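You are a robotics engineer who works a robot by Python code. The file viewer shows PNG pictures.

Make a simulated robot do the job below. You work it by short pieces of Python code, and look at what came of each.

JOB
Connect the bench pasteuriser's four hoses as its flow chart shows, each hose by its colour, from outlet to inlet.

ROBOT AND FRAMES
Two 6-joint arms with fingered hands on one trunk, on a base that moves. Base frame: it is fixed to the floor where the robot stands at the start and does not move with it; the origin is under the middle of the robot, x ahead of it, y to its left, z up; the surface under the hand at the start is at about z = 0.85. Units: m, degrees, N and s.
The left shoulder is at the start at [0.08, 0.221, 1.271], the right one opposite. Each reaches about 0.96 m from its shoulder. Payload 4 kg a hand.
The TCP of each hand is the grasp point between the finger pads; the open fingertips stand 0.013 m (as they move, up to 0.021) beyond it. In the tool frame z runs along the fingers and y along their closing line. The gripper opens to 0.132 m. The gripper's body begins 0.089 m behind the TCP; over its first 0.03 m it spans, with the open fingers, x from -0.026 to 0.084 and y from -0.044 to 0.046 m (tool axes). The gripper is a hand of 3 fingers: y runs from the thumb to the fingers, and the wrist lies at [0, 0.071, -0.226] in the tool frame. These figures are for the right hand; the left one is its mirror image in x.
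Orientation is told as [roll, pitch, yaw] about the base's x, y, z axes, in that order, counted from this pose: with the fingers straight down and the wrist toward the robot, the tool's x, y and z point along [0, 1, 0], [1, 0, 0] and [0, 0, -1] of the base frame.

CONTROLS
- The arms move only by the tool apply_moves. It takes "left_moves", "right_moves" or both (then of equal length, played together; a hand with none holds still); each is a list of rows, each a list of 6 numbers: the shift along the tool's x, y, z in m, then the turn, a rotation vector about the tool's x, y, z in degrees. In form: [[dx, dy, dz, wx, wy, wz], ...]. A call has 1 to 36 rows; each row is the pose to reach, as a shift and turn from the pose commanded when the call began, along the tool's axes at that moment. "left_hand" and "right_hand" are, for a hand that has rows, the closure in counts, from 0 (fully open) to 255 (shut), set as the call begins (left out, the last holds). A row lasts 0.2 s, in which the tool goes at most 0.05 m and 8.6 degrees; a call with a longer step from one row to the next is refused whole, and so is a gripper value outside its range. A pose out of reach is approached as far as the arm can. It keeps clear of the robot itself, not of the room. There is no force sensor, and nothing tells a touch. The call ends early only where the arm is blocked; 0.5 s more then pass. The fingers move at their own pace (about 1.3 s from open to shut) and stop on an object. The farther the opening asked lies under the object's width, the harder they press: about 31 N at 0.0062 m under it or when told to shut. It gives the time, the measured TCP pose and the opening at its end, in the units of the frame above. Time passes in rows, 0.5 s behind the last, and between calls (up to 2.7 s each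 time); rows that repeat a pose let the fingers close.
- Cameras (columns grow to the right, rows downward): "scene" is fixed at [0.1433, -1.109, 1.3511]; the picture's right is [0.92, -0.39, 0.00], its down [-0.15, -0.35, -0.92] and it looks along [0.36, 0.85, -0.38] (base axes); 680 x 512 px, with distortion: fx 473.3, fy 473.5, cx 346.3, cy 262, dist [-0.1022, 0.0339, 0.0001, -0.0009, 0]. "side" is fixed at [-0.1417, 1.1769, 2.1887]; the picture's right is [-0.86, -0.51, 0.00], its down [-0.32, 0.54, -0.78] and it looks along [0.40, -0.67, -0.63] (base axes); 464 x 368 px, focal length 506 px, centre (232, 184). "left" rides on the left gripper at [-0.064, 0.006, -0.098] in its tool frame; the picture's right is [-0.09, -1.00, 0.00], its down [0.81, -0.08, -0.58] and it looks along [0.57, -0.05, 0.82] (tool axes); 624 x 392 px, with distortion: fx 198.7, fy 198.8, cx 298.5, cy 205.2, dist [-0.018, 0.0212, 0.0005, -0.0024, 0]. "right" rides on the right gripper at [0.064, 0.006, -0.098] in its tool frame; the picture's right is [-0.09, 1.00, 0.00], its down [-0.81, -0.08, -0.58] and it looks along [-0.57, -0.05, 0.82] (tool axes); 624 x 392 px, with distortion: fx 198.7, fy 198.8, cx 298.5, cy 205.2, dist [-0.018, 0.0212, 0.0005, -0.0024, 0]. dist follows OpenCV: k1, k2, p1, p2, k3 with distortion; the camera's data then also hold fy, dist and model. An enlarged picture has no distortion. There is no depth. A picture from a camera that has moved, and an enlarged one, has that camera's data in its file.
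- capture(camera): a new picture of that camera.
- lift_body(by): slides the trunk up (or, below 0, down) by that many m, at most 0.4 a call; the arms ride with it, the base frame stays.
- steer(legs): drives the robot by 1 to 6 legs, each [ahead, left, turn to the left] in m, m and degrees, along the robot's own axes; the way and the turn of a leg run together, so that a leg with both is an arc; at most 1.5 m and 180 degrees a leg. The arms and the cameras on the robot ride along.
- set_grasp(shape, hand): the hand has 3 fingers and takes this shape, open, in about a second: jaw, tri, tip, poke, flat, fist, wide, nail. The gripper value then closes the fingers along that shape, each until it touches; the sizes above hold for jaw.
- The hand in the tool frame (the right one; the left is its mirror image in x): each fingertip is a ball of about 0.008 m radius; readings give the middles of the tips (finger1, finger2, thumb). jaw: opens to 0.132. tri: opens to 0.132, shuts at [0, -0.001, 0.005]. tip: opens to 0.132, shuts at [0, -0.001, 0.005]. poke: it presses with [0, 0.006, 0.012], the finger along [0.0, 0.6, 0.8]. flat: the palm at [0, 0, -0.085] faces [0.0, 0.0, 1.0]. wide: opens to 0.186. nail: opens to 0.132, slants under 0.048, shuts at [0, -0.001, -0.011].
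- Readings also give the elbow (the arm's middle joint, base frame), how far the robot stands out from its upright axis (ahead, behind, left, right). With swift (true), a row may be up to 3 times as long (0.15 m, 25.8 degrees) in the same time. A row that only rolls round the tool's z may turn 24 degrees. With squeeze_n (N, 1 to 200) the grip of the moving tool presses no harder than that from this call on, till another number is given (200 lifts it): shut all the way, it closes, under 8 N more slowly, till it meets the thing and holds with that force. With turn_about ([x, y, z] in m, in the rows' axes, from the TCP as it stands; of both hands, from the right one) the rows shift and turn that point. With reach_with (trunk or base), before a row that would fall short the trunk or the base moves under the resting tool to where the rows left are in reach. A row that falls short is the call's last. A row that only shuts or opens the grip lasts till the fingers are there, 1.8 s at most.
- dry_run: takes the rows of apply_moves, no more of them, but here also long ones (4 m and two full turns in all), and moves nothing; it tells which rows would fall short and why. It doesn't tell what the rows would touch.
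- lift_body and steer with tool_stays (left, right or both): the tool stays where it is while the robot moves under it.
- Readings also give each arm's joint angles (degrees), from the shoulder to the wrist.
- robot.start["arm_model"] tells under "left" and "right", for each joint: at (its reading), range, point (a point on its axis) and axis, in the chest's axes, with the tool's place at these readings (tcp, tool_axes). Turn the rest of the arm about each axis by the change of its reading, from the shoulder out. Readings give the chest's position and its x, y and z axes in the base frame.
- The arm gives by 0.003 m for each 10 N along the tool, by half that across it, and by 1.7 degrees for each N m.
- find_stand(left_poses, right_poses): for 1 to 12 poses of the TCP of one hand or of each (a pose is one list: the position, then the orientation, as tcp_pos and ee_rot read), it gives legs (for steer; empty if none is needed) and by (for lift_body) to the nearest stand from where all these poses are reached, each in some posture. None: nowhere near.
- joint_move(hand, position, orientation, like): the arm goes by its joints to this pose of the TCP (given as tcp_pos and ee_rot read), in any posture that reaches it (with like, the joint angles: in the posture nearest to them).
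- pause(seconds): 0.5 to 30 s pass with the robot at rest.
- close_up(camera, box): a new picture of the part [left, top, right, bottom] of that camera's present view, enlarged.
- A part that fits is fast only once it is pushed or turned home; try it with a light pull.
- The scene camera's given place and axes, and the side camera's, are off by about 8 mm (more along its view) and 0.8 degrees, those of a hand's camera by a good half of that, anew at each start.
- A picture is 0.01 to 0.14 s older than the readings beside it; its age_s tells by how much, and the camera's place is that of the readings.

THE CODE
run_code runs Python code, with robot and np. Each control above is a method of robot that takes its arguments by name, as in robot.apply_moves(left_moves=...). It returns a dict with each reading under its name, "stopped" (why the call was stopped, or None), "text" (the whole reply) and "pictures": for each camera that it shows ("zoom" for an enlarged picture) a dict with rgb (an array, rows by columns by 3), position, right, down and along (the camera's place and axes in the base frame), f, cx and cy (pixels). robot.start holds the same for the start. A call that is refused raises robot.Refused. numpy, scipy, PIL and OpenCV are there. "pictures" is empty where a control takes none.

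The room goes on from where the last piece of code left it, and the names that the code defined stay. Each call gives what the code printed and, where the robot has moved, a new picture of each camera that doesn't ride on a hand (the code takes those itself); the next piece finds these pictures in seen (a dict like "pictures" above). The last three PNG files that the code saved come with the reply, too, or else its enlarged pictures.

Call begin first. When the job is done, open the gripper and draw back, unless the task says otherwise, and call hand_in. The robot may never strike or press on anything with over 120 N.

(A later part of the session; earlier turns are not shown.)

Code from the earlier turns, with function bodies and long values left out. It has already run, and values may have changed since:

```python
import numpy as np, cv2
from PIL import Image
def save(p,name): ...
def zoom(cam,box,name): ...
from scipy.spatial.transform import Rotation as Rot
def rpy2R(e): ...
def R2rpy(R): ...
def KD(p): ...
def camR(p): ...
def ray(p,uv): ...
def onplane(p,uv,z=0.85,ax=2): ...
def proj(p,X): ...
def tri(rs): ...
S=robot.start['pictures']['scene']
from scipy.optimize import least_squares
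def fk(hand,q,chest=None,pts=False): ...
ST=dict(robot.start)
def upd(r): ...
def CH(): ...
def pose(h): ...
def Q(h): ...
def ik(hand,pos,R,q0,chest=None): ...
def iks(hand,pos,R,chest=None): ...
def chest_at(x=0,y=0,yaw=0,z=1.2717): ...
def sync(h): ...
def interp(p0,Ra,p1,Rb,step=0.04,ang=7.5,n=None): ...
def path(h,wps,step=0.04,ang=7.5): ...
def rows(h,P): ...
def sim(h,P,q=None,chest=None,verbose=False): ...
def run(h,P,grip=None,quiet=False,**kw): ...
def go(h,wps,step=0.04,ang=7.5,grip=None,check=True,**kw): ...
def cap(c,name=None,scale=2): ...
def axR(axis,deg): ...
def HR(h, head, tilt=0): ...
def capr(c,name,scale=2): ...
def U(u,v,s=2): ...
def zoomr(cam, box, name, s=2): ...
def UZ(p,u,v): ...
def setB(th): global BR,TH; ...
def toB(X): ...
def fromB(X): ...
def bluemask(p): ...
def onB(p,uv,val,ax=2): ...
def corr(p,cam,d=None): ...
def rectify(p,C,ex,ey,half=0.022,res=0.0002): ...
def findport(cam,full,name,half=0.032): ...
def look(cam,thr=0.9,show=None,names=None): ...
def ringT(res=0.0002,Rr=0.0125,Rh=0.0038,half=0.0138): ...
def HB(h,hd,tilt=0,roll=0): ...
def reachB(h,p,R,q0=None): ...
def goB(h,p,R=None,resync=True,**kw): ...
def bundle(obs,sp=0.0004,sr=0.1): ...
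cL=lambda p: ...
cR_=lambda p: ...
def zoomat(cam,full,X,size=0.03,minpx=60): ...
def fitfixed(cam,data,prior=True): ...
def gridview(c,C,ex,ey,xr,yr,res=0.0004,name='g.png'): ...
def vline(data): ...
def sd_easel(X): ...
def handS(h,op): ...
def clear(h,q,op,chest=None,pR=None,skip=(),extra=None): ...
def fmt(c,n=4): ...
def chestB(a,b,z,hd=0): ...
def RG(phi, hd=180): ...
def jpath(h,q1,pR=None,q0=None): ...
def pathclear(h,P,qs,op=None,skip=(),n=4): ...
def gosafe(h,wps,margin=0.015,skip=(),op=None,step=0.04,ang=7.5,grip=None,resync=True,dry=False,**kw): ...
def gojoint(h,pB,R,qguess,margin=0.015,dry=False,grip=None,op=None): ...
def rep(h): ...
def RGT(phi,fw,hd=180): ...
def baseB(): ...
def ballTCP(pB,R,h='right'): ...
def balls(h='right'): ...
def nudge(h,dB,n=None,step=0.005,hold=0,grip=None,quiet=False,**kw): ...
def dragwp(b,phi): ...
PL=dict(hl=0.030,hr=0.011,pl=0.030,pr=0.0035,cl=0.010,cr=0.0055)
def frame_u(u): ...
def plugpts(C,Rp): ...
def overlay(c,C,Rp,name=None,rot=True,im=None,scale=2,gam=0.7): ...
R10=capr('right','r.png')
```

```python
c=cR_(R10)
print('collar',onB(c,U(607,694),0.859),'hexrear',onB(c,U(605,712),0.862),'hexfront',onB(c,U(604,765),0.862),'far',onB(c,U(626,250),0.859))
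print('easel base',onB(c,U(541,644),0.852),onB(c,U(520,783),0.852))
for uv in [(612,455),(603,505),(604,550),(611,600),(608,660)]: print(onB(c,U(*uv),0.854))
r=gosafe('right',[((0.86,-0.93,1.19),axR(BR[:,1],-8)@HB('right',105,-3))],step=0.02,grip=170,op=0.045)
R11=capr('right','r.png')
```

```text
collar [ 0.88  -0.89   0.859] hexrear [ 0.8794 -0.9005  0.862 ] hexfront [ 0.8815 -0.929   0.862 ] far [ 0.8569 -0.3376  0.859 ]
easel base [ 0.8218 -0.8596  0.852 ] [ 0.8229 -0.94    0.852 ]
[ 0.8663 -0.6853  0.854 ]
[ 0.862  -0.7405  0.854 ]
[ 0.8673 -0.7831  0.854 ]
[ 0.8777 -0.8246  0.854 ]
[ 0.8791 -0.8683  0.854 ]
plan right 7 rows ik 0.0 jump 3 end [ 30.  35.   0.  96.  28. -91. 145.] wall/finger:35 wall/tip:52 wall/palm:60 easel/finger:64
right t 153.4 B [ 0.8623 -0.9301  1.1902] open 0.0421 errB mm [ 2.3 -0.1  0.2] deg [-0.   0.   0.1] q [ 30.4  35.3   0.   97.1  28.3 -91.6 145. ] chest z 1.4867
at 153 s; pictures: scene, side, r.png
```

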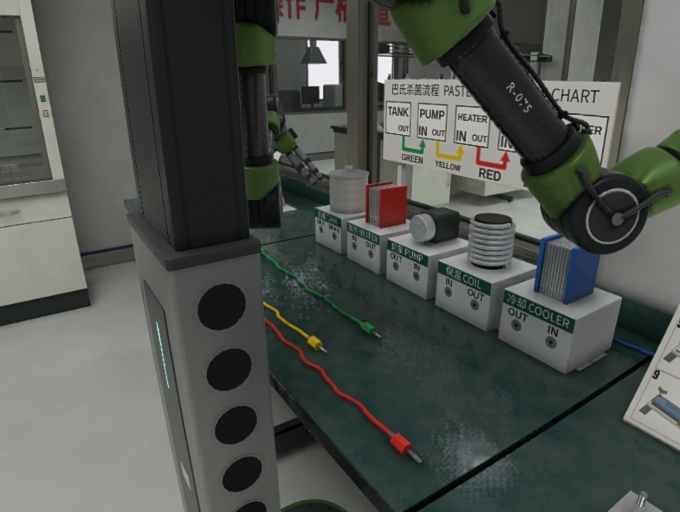

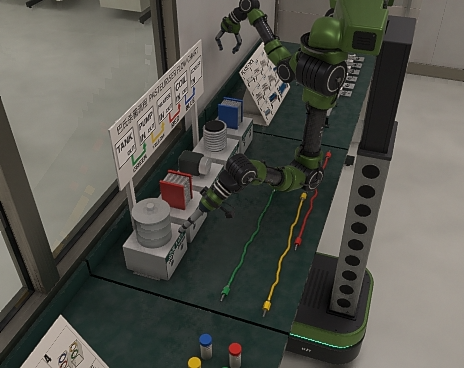

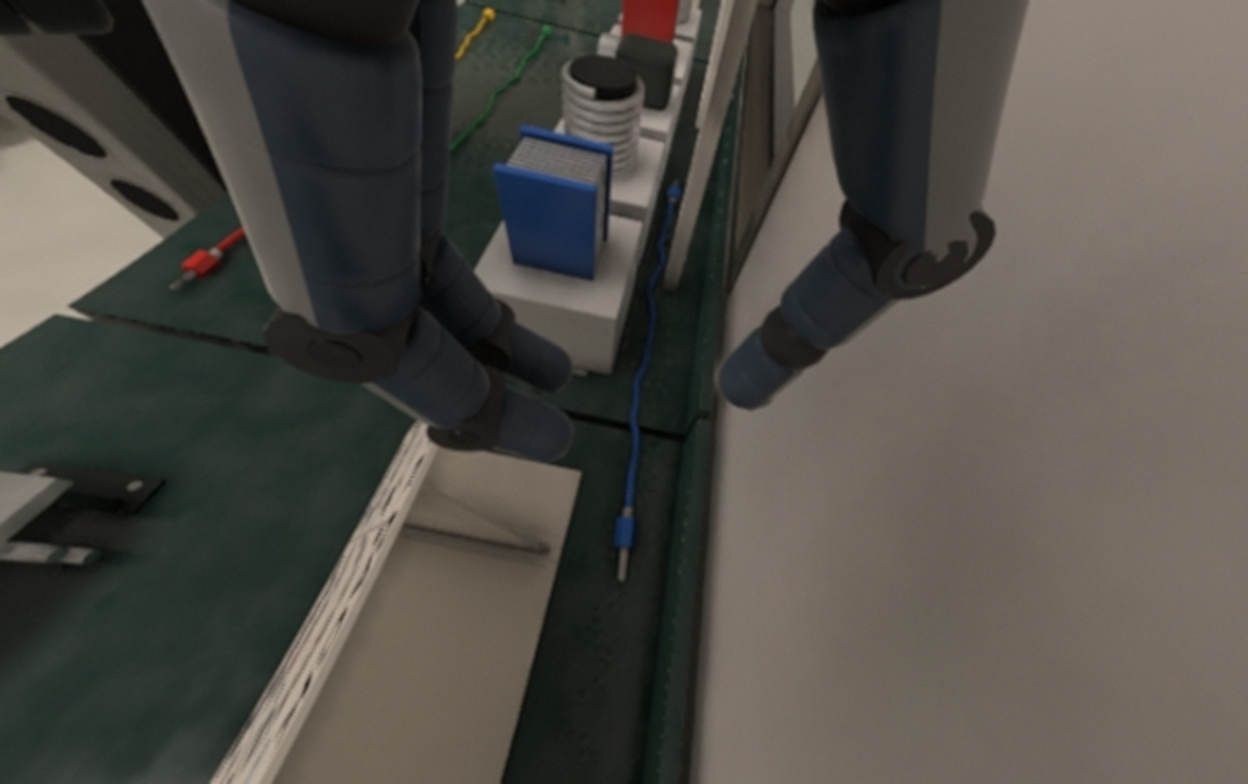

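```python
c=cR_(R11)
print('tip',onB(c,U(622,580),0.859),'collar',onB(c,U(628,507),0.859),'strut foot',onB(c,U(548,550),0.852),onB(c,U(405,527),0.852))
r=gosafe('right',[((0.85,-0.80,1.19),axR(BR[:,1],-8)@HB('right',100,0)),((0.74,-0.79,1.16),axR(BR[:,1],-20)@HB('right',125,0)),((0.66,-0.79,1.12),RGT(-35,30))],step=0.03)
if r:
    r=upd(robot.steer(legs=[[-0.17,0,0]])); print(r['stopped'],baseB()); sync('left'); sync('right'); rep('left'); rep('right')
    r=upd(robot.lift_body(by=0.04)); sync('left'); sync('right')
```

```text
tip [ 0.887  -0.9567  0.859 ] collar [ 0.8799 -0.8883  0.859 ] strut foot [ 0.8098 -0.9429  0.852 ] [ 0.6694 -0.9479  0.852 ]
plan right 18 rows ik 0.0 jump 7 end [  11.  -10.    0.  142.   10. -104.   84.] wall/finger:43 easel/tip:50 easel/finger:53 coolerT/finger:60
right t 157.7 B [ 0.6588 -0.7879  1.1209] open 0.0422 errB mm [-1.2  2.1  0.9] deg [-0.1  0.  -0.1] q [  10.4  -10.2    0.   143.     9.9 -103.6   83.7] chest z 1.4865
None (array([ 0.0519, -0.4593]), 0.6999999999999993)
left t 159.3 B [0.4307 0.0963 1.0935] open 0.132 errB mm [0. 0. 0.] deg [0. 0. 0.] q [  60.2   -1.8    0.   127.7   12.3  -76.2 -145.3] chest z 1.4859
right t 159.3 B [ 0.4953 -0.7913  1.1194] open 0.0422 errB mm [0. 0. 0.] deg [0. 0. 0.] q [  10.5  -10.1    0.   143.    10.  -103.7   83.7] chest z 1.4859
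at 161 s; pictures: scene, side
```

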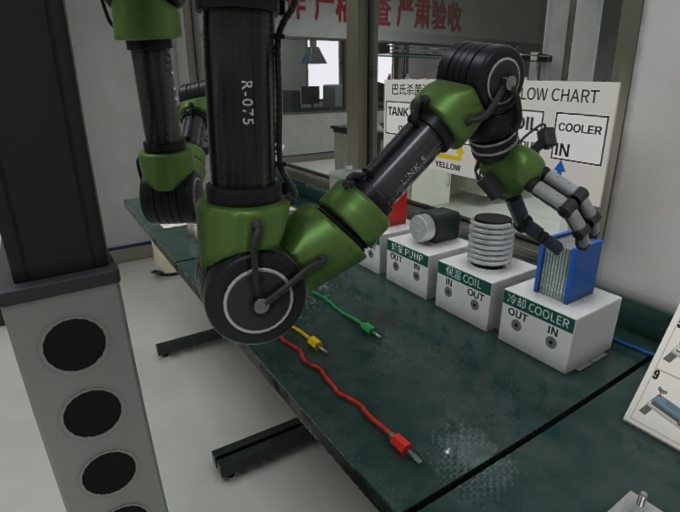

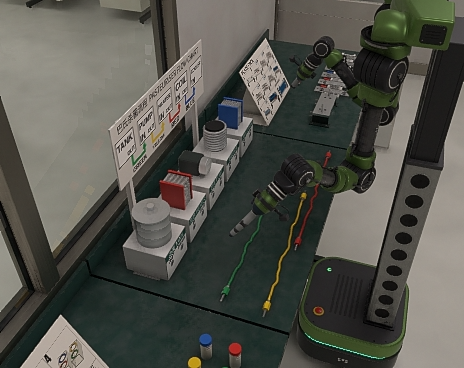

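```python
cs=corr(S,'scene')
for n,uv in dict(gR=(368,328),gL=(260,250),yR=(315,343),yL=(212,259),rL=(246,300),rR=(400,442)).items(): print(n,onB(cs,uv,0.859))
r=gosafe('left',[((0.47,-0.10,1.08),HB('left',-40,20)),((0.46,-0.40,0.95),HB('left',-90,0))],dry=True)
print([np.round(q) for q in iks('left',fromB((0.46,-0.41,0.865)),HB('left',-90,0))])
print([np.round(q) for q in iks('right',fromB((0.47,-0.55,0.90)),HB('right',90,52))])
```

```text
gR [ 0.4615 -0.3949  0.859 ]
gL [0.469  0.1895 0.859 ]
yR [ 0.3373 -0.3878  0.859 ]
yL [0.3177 0.193  0.859 ]
rL [ 0.2968 -0.1258  0.859 ]
rR [ 0.3019 -0.6995  0.859 ]
plan left 15 rows ik 0.0 jump 7 end [ -33.  -11.    0.  111.  -22.  -67. -145.] table/tip:87 table/finger:92 pump/finger:121 coil/finger:122
[array([ -34.,   -9.,    0.,   95.,  -26.,  -54., -137.]), array([-34.,  -9.,   0.,  95., 154.,  54.,  43.])]
[array([  11.,  -14.,    0.,   90., -116.,   52.,  -22.]), array([ 11., -14.,   0.,  90.,  64., -52., 158.])]
at 161 s; pictures: none, as the robot has not moved
```

```python
r=gosafe('left',[((0.47,-0.10,1.08),HB('left',-40,20)),((0.46,-0.395,0.93),HB('left',-90,0))])
r=upd(robot.set_grasp(shape='nail',hand='left')); nudge('left',(0,0,0),grip=190); print(ST['left_fingertips'])
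r=gojoint('right',(0.47,-0.60,0.97),HB('right',90,45),[11,-14,0,90,64,-52,158],grip=0,op=0.13)
r=gosafe('right',[((0.465,-0.52,0.895),HB('right',90,52))],step=0.02)
L7=capr('left','l.png'); R12=capr('right','r.png')
```

```text
plan left 15 rows ik 0.0 jump 7 end [ -32.  -11.    0.  108.  -22.  -63. -145.] table/tip:67 table/finger:72 pump/finger:121 coil/finger:122
left t 164.7 B [ 0.4584 -0.3957  0.9322] open 0.132 errB mm [-1.6 -0.7  2.2] deg [ 0.1 -0.3  0. ] q [ -32.4  -11.9    0.   109.1  -22.5  -63.3 -144.2] chest z 1.5273
left t 168.2 B [ 0.4586 -0.3954  0.9325] open 0.0331 errB mm [-1.4 -0.4  2.5] deg [ 0.1 -0.3  0. ] q [ -32.4  -11.9    0.   109.1  -22.5  -63.3 -144.3] chest z 1.5273
[[-0.0113, 0.0246, -0.0114], [0.012, 0.0242, -0.0109], [0.0002, -0.0256, -0.0118]]
jplan right 19 rows ik 0.0 [ 18. -15.   0. 107.  52. -64. 168.] table/tip:99 table/finger:104 cooler/finger:112 cooler/tip:115 range [ 0.4682 -0.7847  0.97  ] [ 0.4918 -0.6     1.1447]
right t 173.3 B [ 0.4701 -0.6012  0.9698] open 0.1311 errB mm [ 0.1 -1.2 -0.2] deg [-0.3  0.2 -0.1] q [ 18.  -15.6   0.  107.8  51.4 -64.4 168.2] chest z 1.5273
plan right 6 rows ik 0.0 jump 3 end [  5. -15.   0.  90.  64. -46. 160.] table/tip:24 table/finger:28 table/cam:39 table/palm:85
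right t 175.0 B [ 0.4656 -0.5178  0.8945] open 0.1311 errB mm [ 0.6  2.2 -0.5] deg [ 0.1 -0.2  0.3] q [  5.  -14.9   0.   90.7  64.9 -46.3 160.1] chest z 1.5273
at 175 s; pictures: scene, side, l.png, r.png
```

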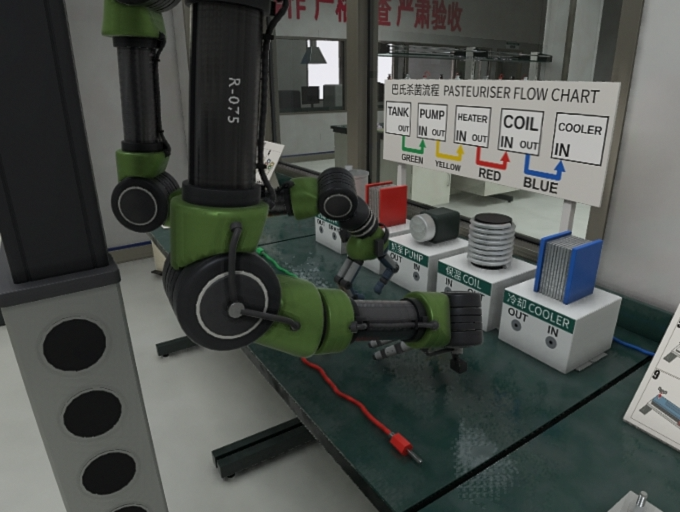

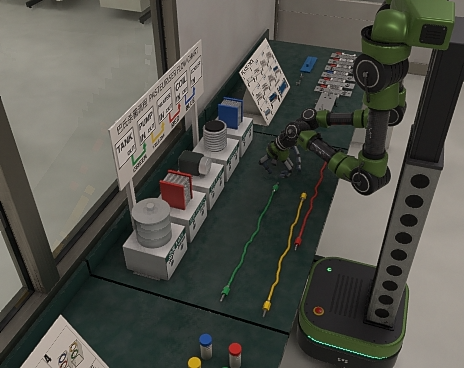

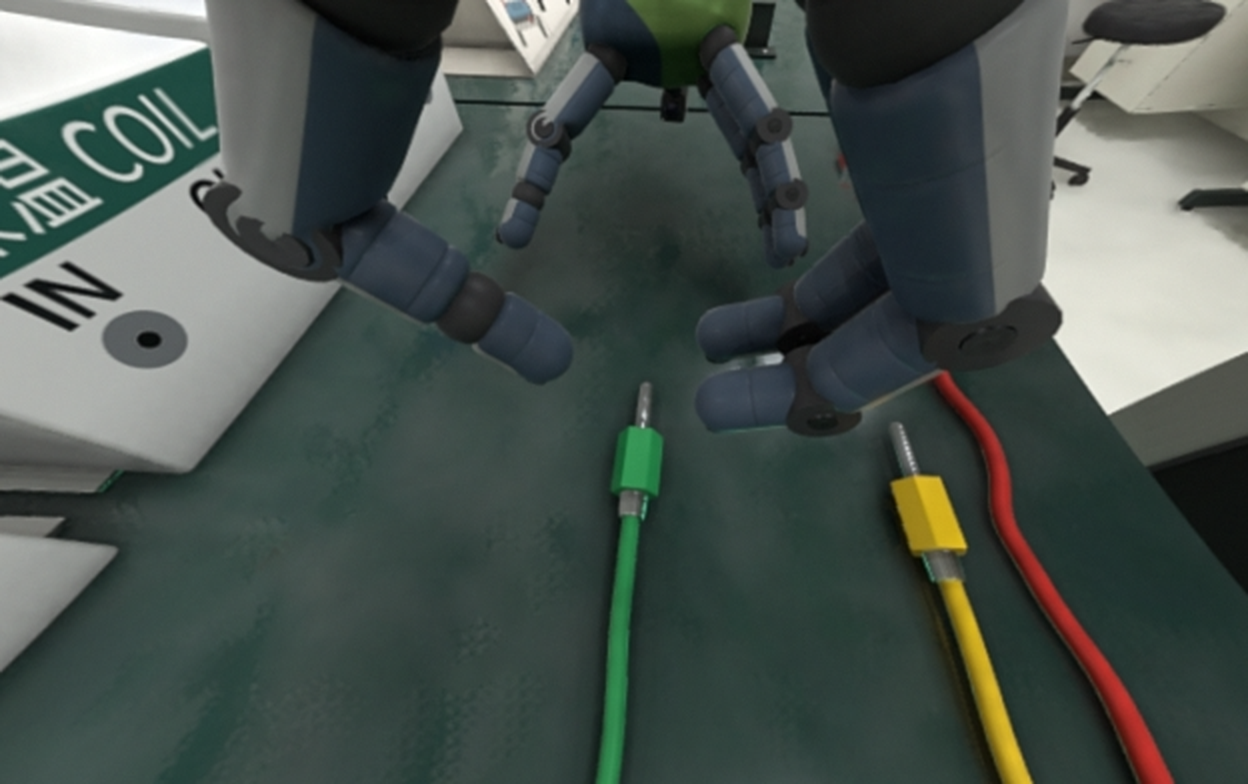

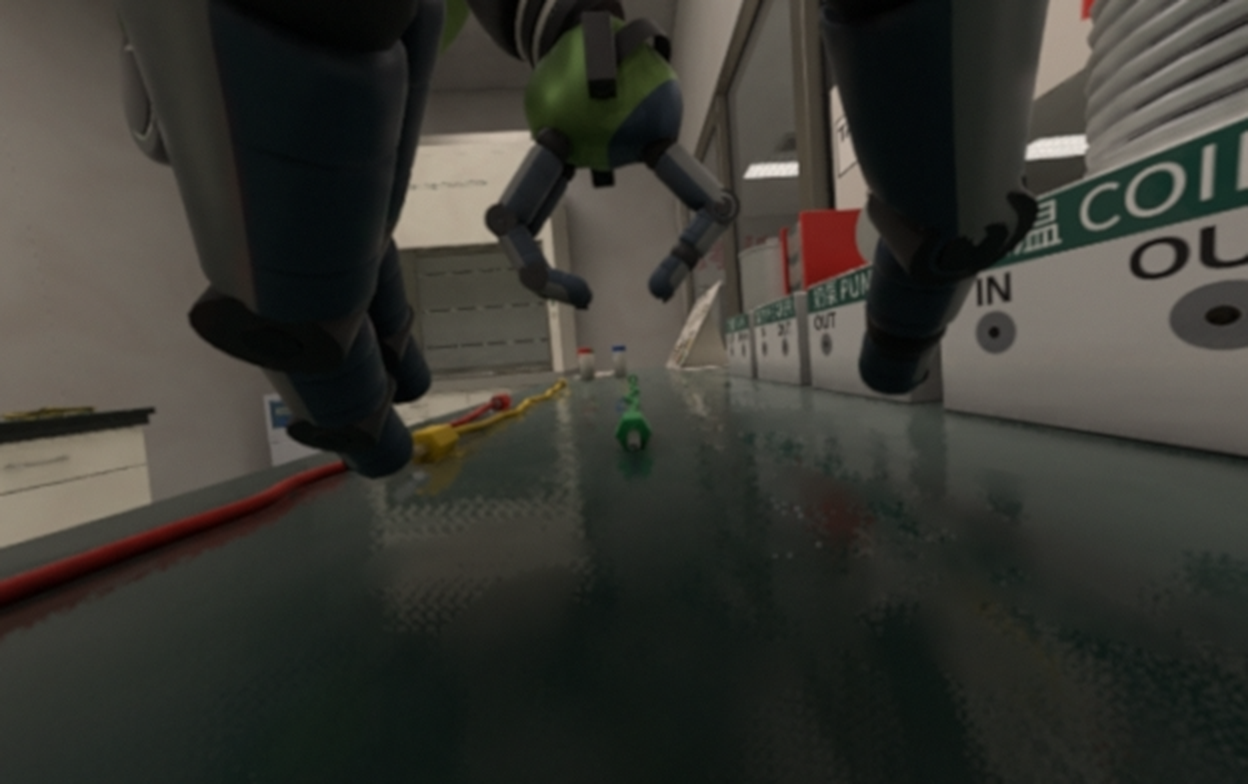

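```python
def plugedges(C,Rp,cam,D=None):
    # returns sample points (3D) and tangents of visible edges, with part tags; in plug frame
    D=D or PL; h=D['hl']/2; o=Rp.T@(cam-C); out=[]
    a6=np.radians(np.arange(7)*60); V=np.c_[np.zeros(7),np.cos(a6),np.sin(a6)]*D['hr']; ex=np.array([1.,0,0])
    nrm=[(V[i]+V[i+1])/np.linalg.norm(V[i]+V[i+1]) for i in range(6)]
    vis=[nrm[i]@(o-V[i])>0 for i in range(6)]; vf=o[0]>h; vr=o[0]<-h
    cosv=[nrm[i]@(o-V[i])/np.linalg.norm(o) for i in range(6)]
    for i in range(6):
        if vis[i] or vis[i-1]:
            tag='hs' if vis[i]!=vis[i-1] else 'hi'
            if tag=='hs' or min(cosv[i],cosv[i-1])>0.12:
                for t in np.linspace(-0.85,0.85,10): out.append((tag,i,'L',t))
        for sg,v in((1,vf),(-1,vr)):
            if vis[i] or v:
                if (vis[i] and v) and cosv[i]<0.12: continue
                for t in (0.2,0.4,0.6,0.8): out.append(('hs' if vis[i]!=v else 'hi',i,sg,t))
    for sg in(1,-1):
        for t in np.linspace(0.05,0.85,14): out.append(('pin',sg,None,t))
    for t in np.linspace(-50,50,7): out.append(('tip',None,None,t))
    return out
def edge3d(E,o,D):
    h=D['hl']/2; ex=np.array([1.,0,0]); P=[];T=[]
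    vv=lambda i:np.array([0,np.cos(np.radians(60*i)),np.sin(np.radians(60*i))])*D['hr']
    w=np.array([0,o[1],o[2]]); dw=np.linalg.norm(w); w/=dw; s=np.cross(ex,w); k=min(0.99,D['pr']/dw)
    for tag,i,kind,t in E:
        if tag in('hs','hi'):
            if kind=='L': P.append(vv(i)+ex*h*t); T.append(ex)
            else: P.append(vv(i)*(1-t)+vv(i+1)*t+ex*h*kind); T.append((vv(i+1)-vv(i))/D['hr'])
        elif tag=='pin':
            P.append(ex*(h+D['pl']*t)+D['pr']*(w*k+i*s*np.sqrt(1-k*k))); T.append(ex)
        else:
            rr=D.get('tr',0.002); cen=ex*(h+D['pl']-rr); v=o-cen; v/=np.linalg.norm(v); e1=ex-v*(ex@v); e1/=np.linalg.norm(e1); e2=np.cross(v,e1)
            n=e1*np.cos(np.radians(t))+e2*np.sin(np.radians(t)); rad=n-ex*(n@ex); rad/=max(np.linalg.norm(rad),1e-6)
            P.append(cen+rad*(D['pr']-rr)+n*rr); T.append(np.cross(v,n))
    return np.array(P),np.array(T)
def pproj(c,X):
    Xc=(X-c['position'])@np.array([c['right'],c['down'],c['along']]).T
    return Xc[:,:2]/Xc[:,2:]*c['f']+[c['cx'],c['cy']]
def inhull(pts,uv,m=0):
    H=cv2.convexHull(pts.astype(np.float32)); return np.array([cv2.pointPolygonTest(H,(float(a),float(b)),True)>-m for a,b in uv])
from scipy.ndimage import map_coordinates,gaussian_filter
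def fingerS(h):
    p,R=pose(h); f=np.array(ST[h+'_fingertips']); out=[]
    for i,t in enumerate(f):
        sg=1 if i<2 else -1; d=np.array([0,sg*0.93,-0.37]) if (ST[h+'_shape']=='nail' and i<2) else np.array([0,sg*0.75,-0.66])
        for s in (0,0.006,0.012,0.02,0.03): out.append((*(p+R@(t+d*s)),0.0088))
    return out
def fitplug(views,C,Rp,occl=(),dims=(),prior=None,rng=(3,2,1.2,0.7,0.5),name=None,rot=True,quiet=False):
    D=dict(PL); ims=[gaussian_filter(c['rgb'].astype(np.float32)**0.8,(0.8,0.8,0)) for c in views]
    C0,R0_=C.copy(),Rp.copy()
    for rg in rng:
        M=[]
        for c,im in zip(views,ims):
            cam=np.array(c['position']); E=plugedges(C,Rp,cam,D); o=Rp.T@(cam-C); P,T=edge3d(E,o,D); X=C+P@Rp.T
            uv=pproj(c,X); t2=pproj(c,X+1e-4*T@Rp.T)-uv; t2/=np.linalg.norm(t2,axis=1)[:,None]; n2=np.c_[-t2[:,1],t2[:,0]]
            ppm=c['f']/((C-cam)@c['along'])/1000
            hexp,pin,col=[pproj(c,x) for x in plugpts(C,Rp)]
            ishex=np.array([e[0][0]=='h' for e in E]); ok=(uv[:,0]>8)&(uv[:,1]>8)&(uv[:,0]<im.shape[1]-8)&(uv[:,1]<im.shape[0]-8)
            if o[0]>D['hl']/2: ok&=~(ishex&inhull(pin,uv,ppm*0.6))
            else: ok&=~(~ishex&inhull(hexp,uv,ppm*0.8))
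            if o[0]<-D['hl']/2: 
                hose=pproj(c,np.r_[plugpts(C,Rp)[2],plugpts(C-Rp[:,0]*0.02,Rp)[2]]); ok&=~(ishex&inhull(hose,uv,ppm*0.8))
            else: ok&=~(ishex&np.array([e[2]==-1 for e in E])&inhull(col,uv,ppm*0.3))
            for s in occl:
                s=np.array(s); v=X-cam; L=np.linalg.norm(v,axis=1); v=v/L[:,None]; al=v@(s[:3]-cam); dd=np.linalg.norm(cam+v*al[:,None]-s[:3],axis=1)
                ok&=~((dd<s[3])&(al<L+0.004)&(al>0))
            ss=np.arange(-rg*ppm-1,rg*ppm+1.01,0.5)
            G=uv[:,None,:]+n2[:,None,:]*ss[None,:,None]
            I=np.stack([sum(map_coordinates(im[...,k],[G[...,1]+dt*t2[:,None,1],G[...,0]+dt*t2[:,None,0]],order=1,mode='nearest') for dt in(-2,0,2))/3 for k in range(3)],-1)
            g=np.linalg.norm(np.gradient(I,axis=1),axis=2)*2
            gw=g*np.exp(-0.5*(ss/(rg*ppm*1.2))**2); j=gw[:,1:-1].argmax(1)+1; ar=np.arange(len(j)); gm=g[ar,j]
            den=g[ar,j-1]-2*gm+g[ar,j+1]; sub=np.where(den<-1e-6,0.5*(g[ar,j-1]-g[ar,j+1])/np.minimum(den,-1e-6),0).clip(-1,1)
            ok&=(gm>0.9)&(j>1)&(j<len(ss)-2)
            tgt=uv+n2*(ss[j]+sub*0.5)[:,None]
            w=np.array([{'hs':1,'hi':0.7,'pin':1,'tip':0.8}[e[0]] for e in E])*np.minimum(1,gm/2.5)
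            M.append((c,[e for e,k in zip(E,ok) if k],tgt[ok],n2[ok],w[ok],ppm,cam))
        def unpack(x):
            Dn=dict(D)
            for i,k in enumerate(dims): Dn[k]=D[k]+x[6+i]
            return C+x[:3],Rp@Rot.from_rotvec(x[3:6]).as_matrix(),Dn
        def f(x):
            Cn,Rn,Dn=unpack(x); e=[]
            for c,E,tgt,n2,w,ppm,cam in M:
                if not E: continue
                P,_=edge3d(E,Rn.T@(cam-Cn),Dn); r=((pproj(c,Cn+P@Rn.T)-tgt)*n2).sum(1)/ppm/0.1*w; k=max(1.5,rg*3)
                e.append(np.sign(r)*k*np.sqrt(np.log1p((r/k)**2)))
            e.append((Cn-C0)/0.005); e.append(Rot.from_matrix(R0_.T@Rn).as_rotvec()/0.3)
            if prior: e.append(np.atleast_1d(prior(Cn,Rn)))
            return np.concatenate(e)
        s=least_squares(f,np.zeros(6+len(dims)),x_scale=[1e-3]*3+[0.03]*3+[1e-3]*len(dims),max_nfev=25); C,Rp,D=unpack(s.x)
    cov=np.linalg.inv(s.jac.T@s.jac+1e-6*np.eye(len(s.x))); sd=np.sqrt(np.diag(cov))
    if not quiet: print('fit n',[len(m[1]) for m in M],'rms',round(np.sqrt(2*s.cost/max(1,sum(len(m[1]) for m in M)))*0.1,3),'sd mm',np.round(sd[:3]*1000,2),'deg',np.round(np.degrees(sd[3:6]),2),{k:round(D[k]*1000,2) for k in dims})
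    if name:
        out=[]
        for c,E,tgt,n2,w,ppm,cam in M:
            im=overlay(c,C,Rp)
            for t in tgt: cv2.circle(im,(int(round(t[0]*2+.5)),int(round(t[1]*2+.5))),2,(0,255,255),-1)
            uv=pproj(c,np.concatenate(plugpts(C,Rp)))*2; m=(uv.min(0)+uv.max(0))/2; x0=int(np.clip(m[0]-380,0,max(0,im.shape[1]-760)))
            im=im[:,x0:x0+760]; out.append(im[::-1,::-1] if rot else im)
        H=min(o.shape[0] for o in out); Image.fromarray(np.hstack([o[:H] for o in out])).save(name)
    return C,Rp,D
def zplug(cam,C,Rp,mar=1.25):
    full=cap(cam); c=corr(full,cam); uv=proj(c,np.concatenate(plugpts(C,Rp))); lo,hi=uv.min(0),uv.max(0); m=(lo+hi)/2; hw=np.maximum((hi-lo)/2*mar+8,[40,30])
    box=[int(max(0,m[0]-hw[0])),int(max(0,m[1]-hw[1])),int(min(624,m[0]+hw[0])),int(min(392,m[1]+hw[1]))]
    return corr(robot.close_up(camera=cam,box=box)['pictures']['zoom'],cam)
def plugB(C,Rp):
    u=toB(Rp[:,0]); y=toB(Rp[:,1]); F=frame_u(u)
    return 'C %s head %.1f pitch %.1f roll %.1f'%(toB(C),np.degrees(np.arctan2(u[1],u[0])),np.degrees(np.arcsin(u[2])),(np.degrees(np.arctan2(y@F[:,2],y@F[:,1]))+30)%60-30)
def guess(c,tipuv,coluv):
    tip=onplane(c,tipuv,0.859); col=onplane(c,coluv,0.859); u=(tip-col)/np.linalg.norm(tip-col)
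    return (tip+col)/2-u*0.0095,frame_u(u)
C,Rp=guess(cL(L7),U(647,383),U(630,515)); print(plugB(C,Rp))
va=zplug('left',C,Rp); vb=zplug('right',C,Rp)
C1,Rp1,D=fitplug([va],C,Rp,prior=lambda C,R:[(C[2]-0.859)/0.0001],dims=('hl','hr','pl','pr'),name='a.png'); print(plugB(C1,Rp1))
C2,Rp2,D=fitplug([va,vb],C1,Rp1,dims=('hl','hr','pl','pr'),name='b.png'); print(plugB(C2,Rp2))
```

```text
C [ 0.4585 -0.4005  0.859 ] head -91.1 pitch 0.0 roll 0.0
fit n [98] rms 0.114 sd mm [0.03 0.05 0.1 ] deg [0.31 0.36 0.07] {'hl': np.float64(27.78), 'hr': np.float64(10.41), 'pl': np.float64(29.22), 'pr': np.float64(2.47)}
C [ 0.4587 -0.3998  0.859 ] head -89.6 pitch 1.7 roll -0.2
fit n [65, 69] rms 0.141 sd mm [0.03 0.05 0.07] deg [0.27 0.15 0.06] {'hl': np.float64(27.63), 'hr': np.float64(10.03), 'pl': np.float64(28.45), 'pr': np.float64(3.2)}
C [ 0.4598 -0.4001  0.859 ] head -89.3 pitch 2.8 roll 5.6
at 175 s; pictures: a.png, b.png
```

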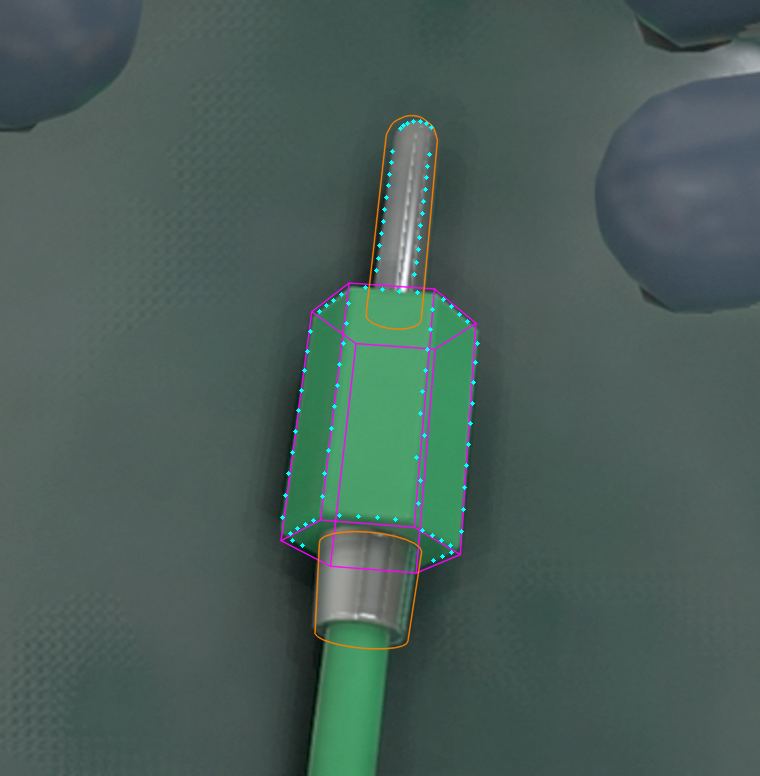

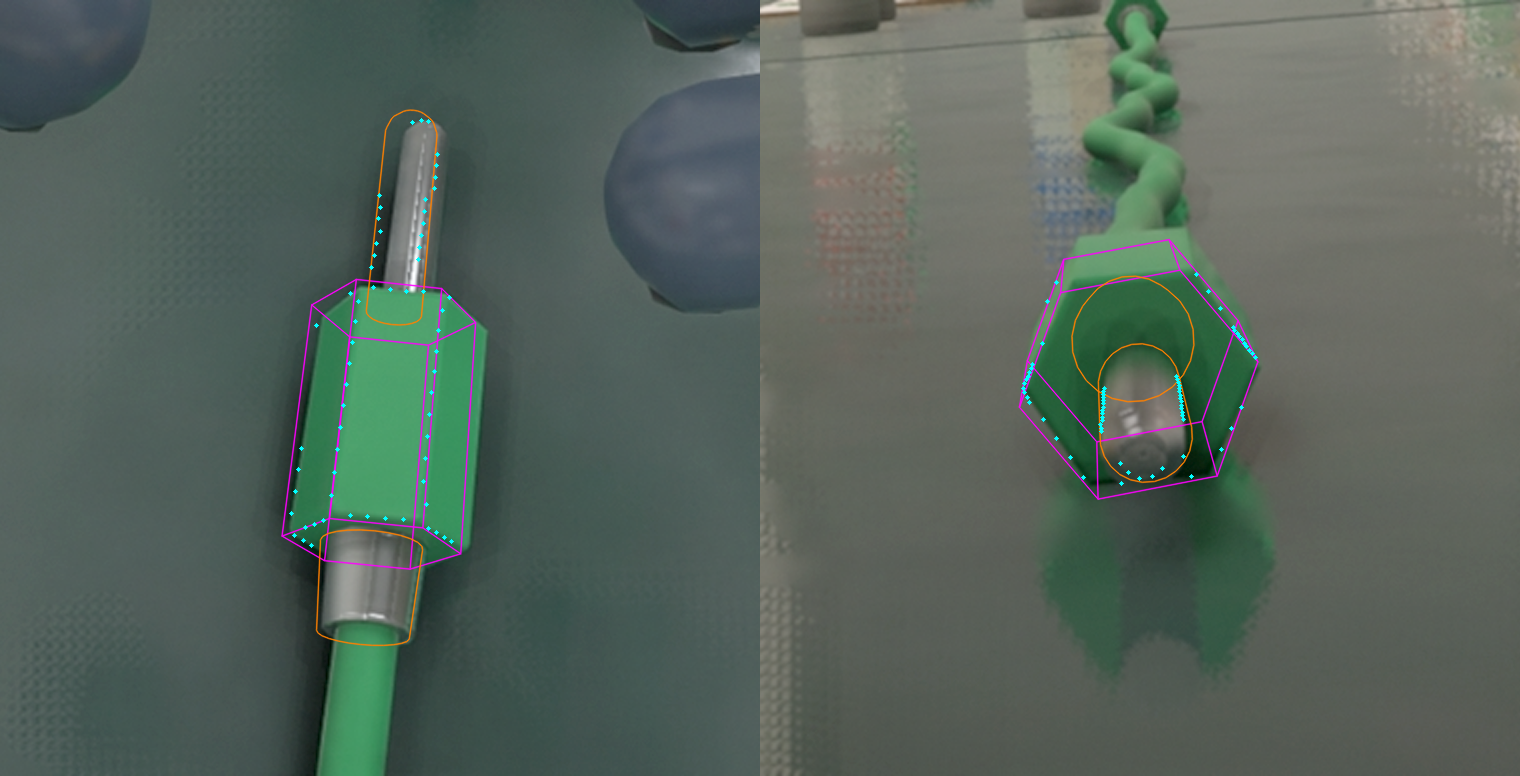

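```python
PL.update(hl=0.028,hr=0.0104,pl=0.029,pr=0.0031,cr=0.0050,cl=0.009)
Cg=toB(C1)
sync('left')
r=gosafe('left',[((Cg[0],Cg[1],0.868),HB('left',-89.6,0))],step=0.015,margin=-1)
print(balls('left'))
for dz in (-0.01,-0.004,-0.003):
    nudge('left',(0,0,dz)); print(balls('left')[:,2])
Zr=zoomr('right',[500,300,780,480],'z1.png'); Zl=zoomr('left',[440,260,840,520],'z2.png')
```

```text
plan left 5 rows ik 0.0 jump 3 end [ -33.  -10.    0.   97.  -25.  -54. -138.] table/tip:5 table/finger:10 table/palm:101 table/cam:107
left t 176.6 B [ 0.4623 -0.3977  0.8676] open 0.0333 errB mm [ 3.5  2.1 -0.4] deg [-0.1  0.3  0. ] q [ -32.5  -10.2    0.    97.   -24.9  -54.2 -139. ] chest z 1.5273
[[ 0.4376 -0.3866  0.8791]
 [ 0.4382 -0.4099  0.8786]
 [ 0.4886 -0.397   0.8798]]
left t 177.5 B [ 0.4611 -0.3992  0.8559] open 0.0333 errB mm [ 2.4  0.6 -2.1] deg [-0.1  0.3  0. ] q [ -32.6  -10.     0.    95.   -25.4  -52.6 -138. ] chest z 1.5273
[0.8674 0.8669 0.8681]
left t 178.1 B [ 0.4611 -0.3993  0.8535] open 0.0333 errB mm [ 2.4  0.5 -0.5] deg [-0.1  0.3  0. ] q [ -32.5   -9.8    0.    94.2  -25.6  -52.1 -137.7] chest z 1.5273
[0.865  0.8645 0.8657]
left t 178.7 B [ 0.4602 -0.3997  0.8502] open 0.0333 errB mm [ 1.5  0.1 -0.8] deg [-0.1  0.3 -0.1] q [ -32.7   -9.7    0.    93.6  -25.8  -51.6 -137.3] chest z 1.5273
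[0.8617 0.8612 0.8624]
at 179 s; pictures: scene, side, z1.png, z2.png
```

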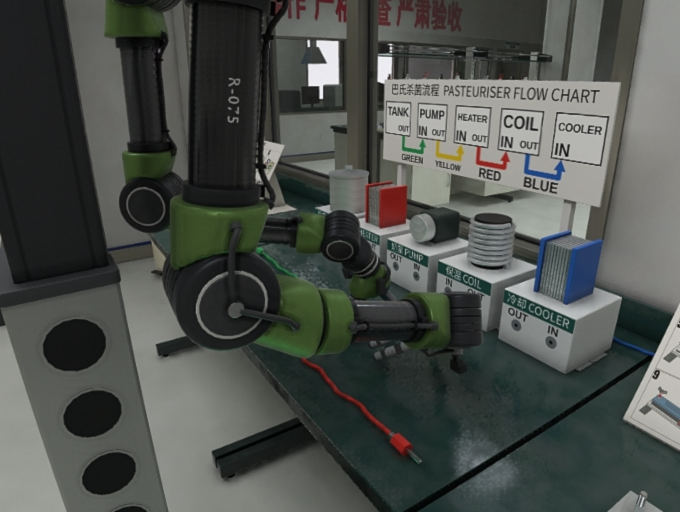

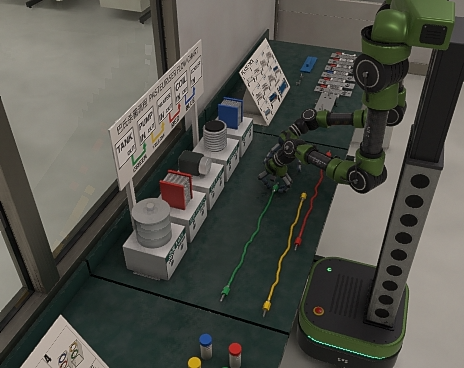

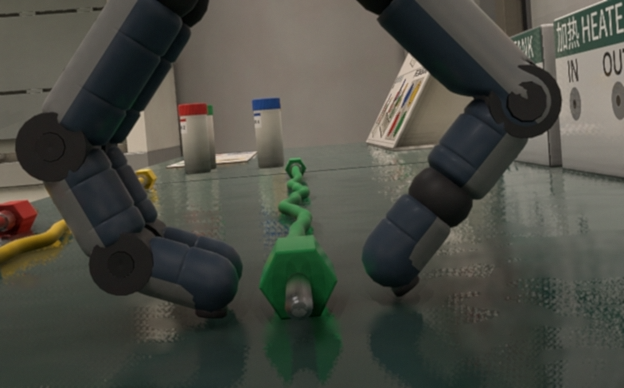

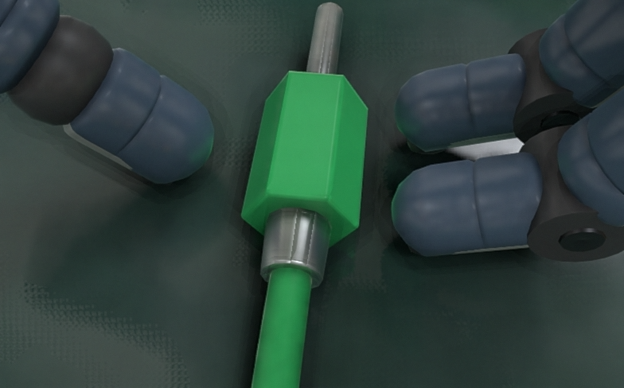

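```python
nudge('left',(-0.0015,0,-0.003)); print(balls('left'))
nudge('left',(0,0,0),grip=255,squeeze_n=5); print(balls('left'))
def endv(box=[540,330,740,470]):
    p=zoomr('right',box,'tmp.png'); return p['rgb'][::-1,::-1]
ims=[endv()]
nudge('left',(0,0,0.02),step=0.008); ims.append(endv([540,290,740,430])); print(ST['left_fingertips'])
for t in (5,15):
    upd(robot.pause(seconds=t)); ims.append(endv([540,290,740,430])); print(ST['left_opening'],ST['left_fingertips'])
Image.fromarray(np.vstack([np.hstack(ims[:2]),np.hstack(ims[2:])])).save('a.png')
import os; os.remove('tmp.png')
```

```text
left t 179.2 B [ 0.4599 -0.3996  0.8483] open 0.0337 errB mm [2.7 0.2 0.3] deg [-0.1 -0.  -0.1] q [ -32.8   -9.7    0.    93.3  -26.2  -51.3 -136.9] chest z 1.5274
[[ 0.4352 -0.3884  0.8597]
 [ 0.4358 -0.4117  0.8592]
 [ 0.4862 -0.399   0.8606]]
left t 180.6 B [ 0.46   -0.3998  0.8479] open 0.0171 errB mm [ 2.7 -0.  -0.1] deg [-0.1 -0.  -0.2] q [ -32.8   -9.7    0.    93.2  -26.2  -51.2 -136.8] chest z 1.5273
[[ 0.4437 -0.3878  0.8586]
 [ 0.444  -0.4126  0.8587]
 [ 0.4786 -0.3998  0.8591]]
left t 181.8 B [ 0.4602 -0.3989  0.8672] open 0.0167 errB mm [ 3.   0.9 -0.8] deg [-0.1  0.2 -0.1] q [ -32.8  -10.4    0.    97.   -25.   -54.1 -138.7] chest z 1.5273
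[[-0.0112, 0.0153, -0.0098], [0.0127, 0.016, -0.0108], [0.0, -0.0186, -0.0112]]
0.0167 [[-0.0112, 0.0153, -0.0098], [0.0127, 0.016, -0.0108], [0.0, -0.0186, -0.0112]]
0.0162 [[-0.0112, 0.0153, -0.0098], [0.0123, 0.0158, -0.011], [0.0, -0.0186, -0.0112]]
at 202 s; pictures: scene, side, a.png
```

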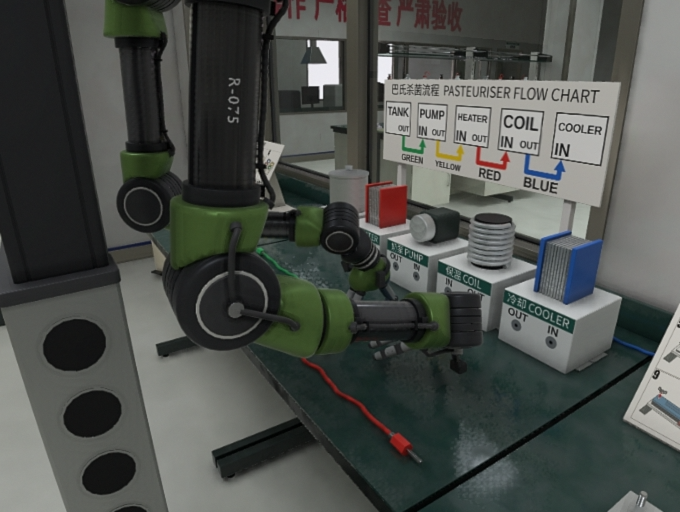

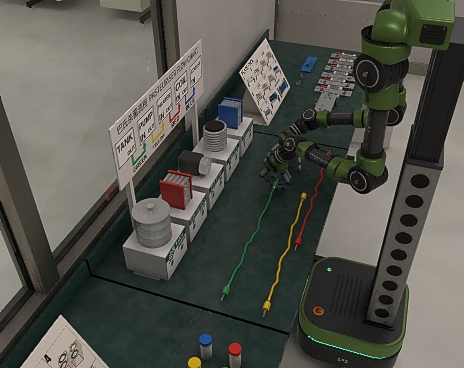

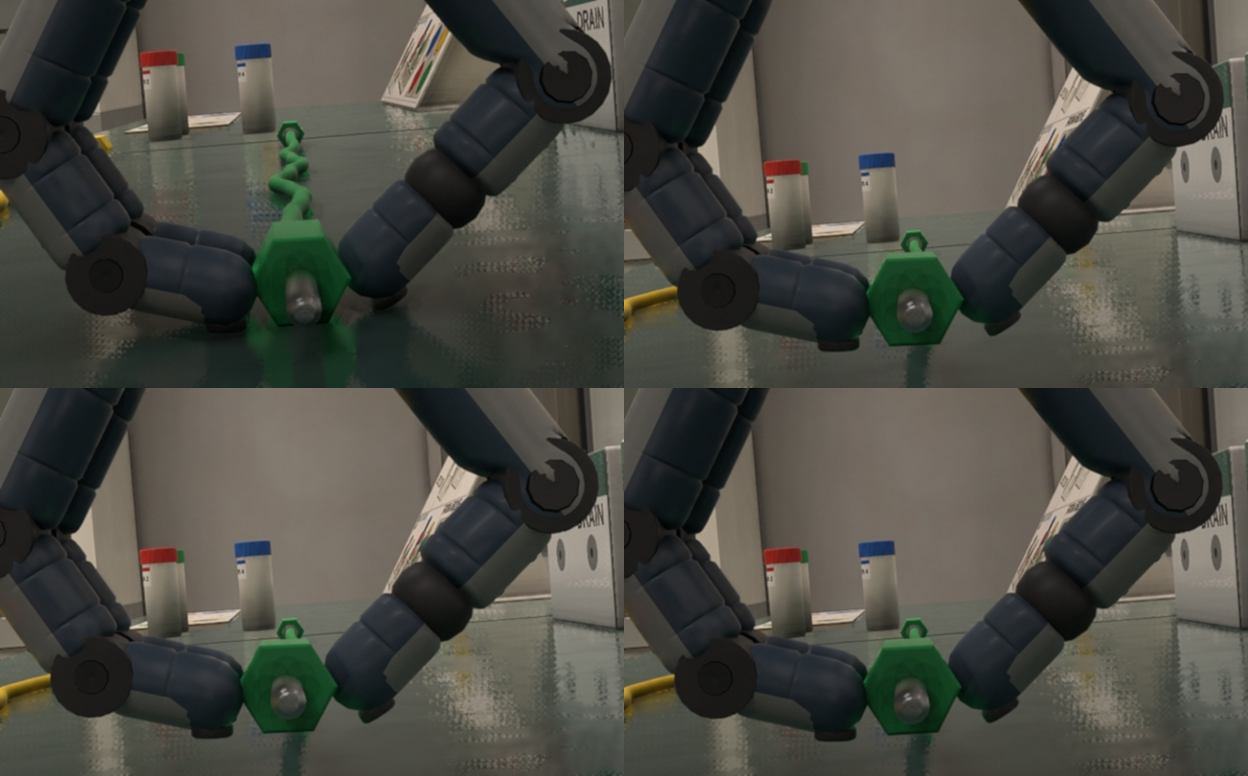

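```python
ims=[]
for sq in (12,20):
    nudge('left',(0,0,0),grip=255,squeeze_n=sq,hold=4,quiet=True); print(sq,ST['left_opening'],ST['left_fingertips']); ims.append(endv([540,290,740,430]))
    upd(robot.pause(seconds=15)); print(sq,ST['left_opening'],ST['left_fingertips']); ims.append(endv([540,290,740,430]))
Image.fromarray(np.vstack([np.hstack(ims[:2]),np.hstack(ims[2:])])).save('a.png'); os.remove('tmp.png')
```

```text
12 0.0155 [[-0.0128, 0.0162, -0.0111], [0.0123, 0.0158, -0.011], [0.0007, -0.017, -0.0132]]
12 0.0159 [[-0.0115, 0.0152, -0.0105], [0.0126, 0.0154, -0.0114], [-0.0001, -0.0168, -0.0118]]
20 0.0159 [[-0.0115, 0.0152, -0.0105], [0.0126, 0.0154, -0.0114], [0.0005, -0.0155, -0.0132]]
20 0.0159 [[-0.0117, 0.0144, -0.0116], [0.012, 0.0138, -0.0126], [0.0005, -0.0155, -0.0132]]
at 234 s; pictures: scene, side, a.png
```

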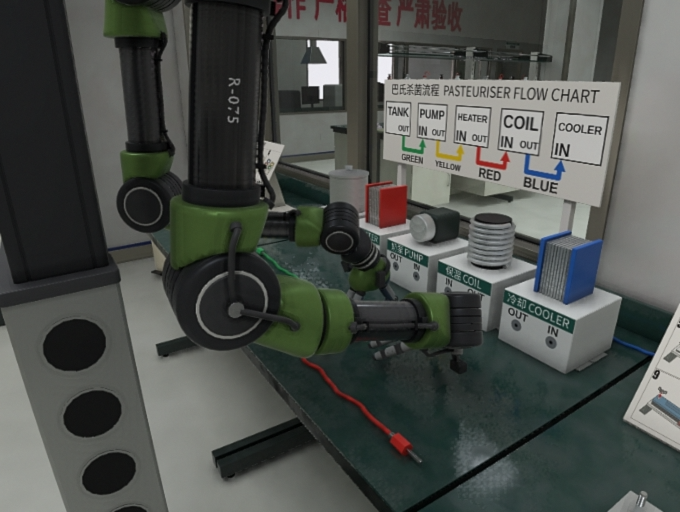

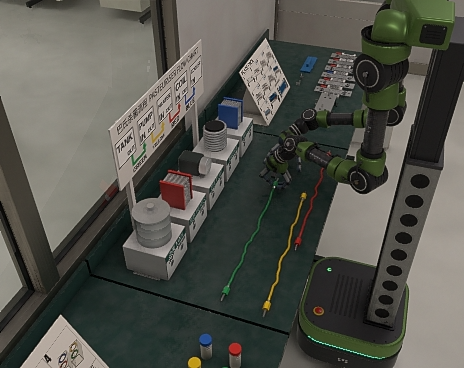

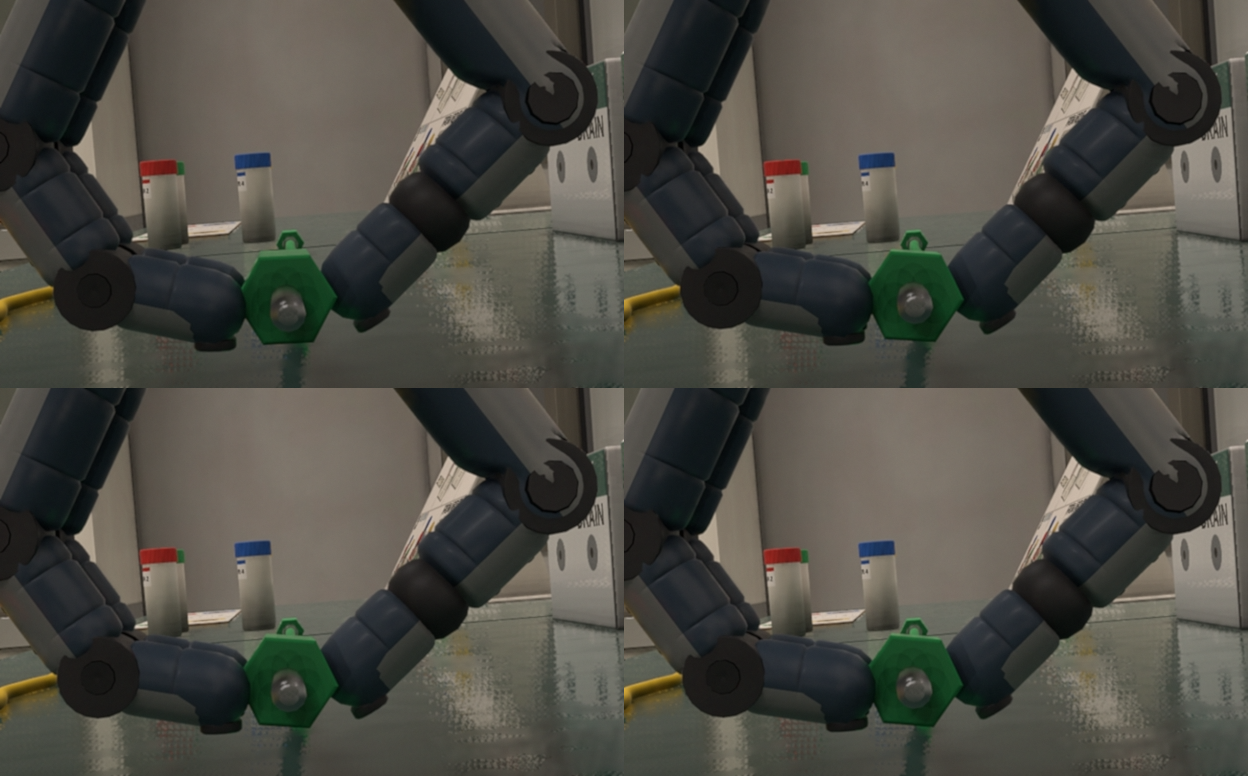

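```python
def inhand(h,C,Rp):
    p,R=pose(h); return R.T@(C-p),R.T@Rp
def fromhand(h,G):
    p,R=pose(h); return p+R@G[0],R@G[1]
def handrep(h,G):
    sg=1 if h=='left' else -1; u=G[1][:,0]; 
    return 'inhand mm %s yaw %.1f pitch-up %.1f'%(np.round(G[0]*1000,1),np.degrees(np.arctan2(u[1],abs(u[0]))),np.degrees(np.arcsin(-u[2])))
def fithand(h,G,name=None,quiet=False,rng=(2,1.2,0.7,0.5,0.4)):
    C,Rp=fromhand(h,G); v=zplug(h,C,Rp)
    C,Rp,_=fitplug([v],C,Rp,occl=fingerS(h),name=name,quiet=quiet,rng=rng); G=inhand(h,C,Rp); print(plugB(C,Rp),handrep(h,G)); return G
p,R=pose('left'); G=inhand('left',p+R@np.array([0,0,-0.011]),frame_u(fromB((0,-1,0))))
G=fithand('left',G,'a.png')
nudge('left',(0,0,0.04),step=0.008); G=fithand('left',G)
nudge('left',(0,0,0.06),step=0.008); G=fithand('left',G,'b.png'); print(ST['left_opening'])
z=zoom('side',[200,140,320,260],'z2.png')
```

```text
fit n [75] rms 0.082 sd mm [0.08 0.2  0.23] deg [0.31 0.17 0.08] {}
C [ 0.4607 -0.3992  0.8803] head -89.7 pitch 2.4 roll -8.4 inhand mm [ -1.4  -0.3 -12.8] yaw 0.1 pitch-up 2.3
left t 235.5 B [ 0.4598 -0.4004  0.9064] open 0.0159 errB mm [ 2.5 -0.6 -1.6] deg [-0.1  0.1  0. ] q [ -32.8  -11.1    0.   104.4  -23.3  -60.2 -141.8] chest z 1.5273
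fit n [76] rms 0.076 sd mm [0.08 0.2  0.23] deg [0.29 0.16 0.08] {}
C [ 0.4597 -0.3981  0.9188] head -89.6 pitch 2.8 roll -9.1 inhand mm [ -2.3   0.  -12.4] yaw -0.0 pitch-up 2.7
left t 237.5 B [ 0.4598 -0.4     0.9674] open 0.0159 errB mm [ 2.6 -0.2 -0.6] deg [-0.1  0.1 -0.1] q [ -32.8  -10.7    0.   114.   -21.5  -69.5 -146.1] chest z 1.5273
fit n [63] rms 0.076 sd mm [0.07 0.18 0.23] deg [0.32 0.18 0.09] {}
C [ 0.4606 -0.3994  0.9778] head -89.8 pitch 3.6 roll -8.5 inhand mm [ -0.6  -0.7 -10.4] yaw 0.1 pitch-up 3.5
0.0159
at 237 s; pictures: scene, side, a.png, b.png, z2.png
```

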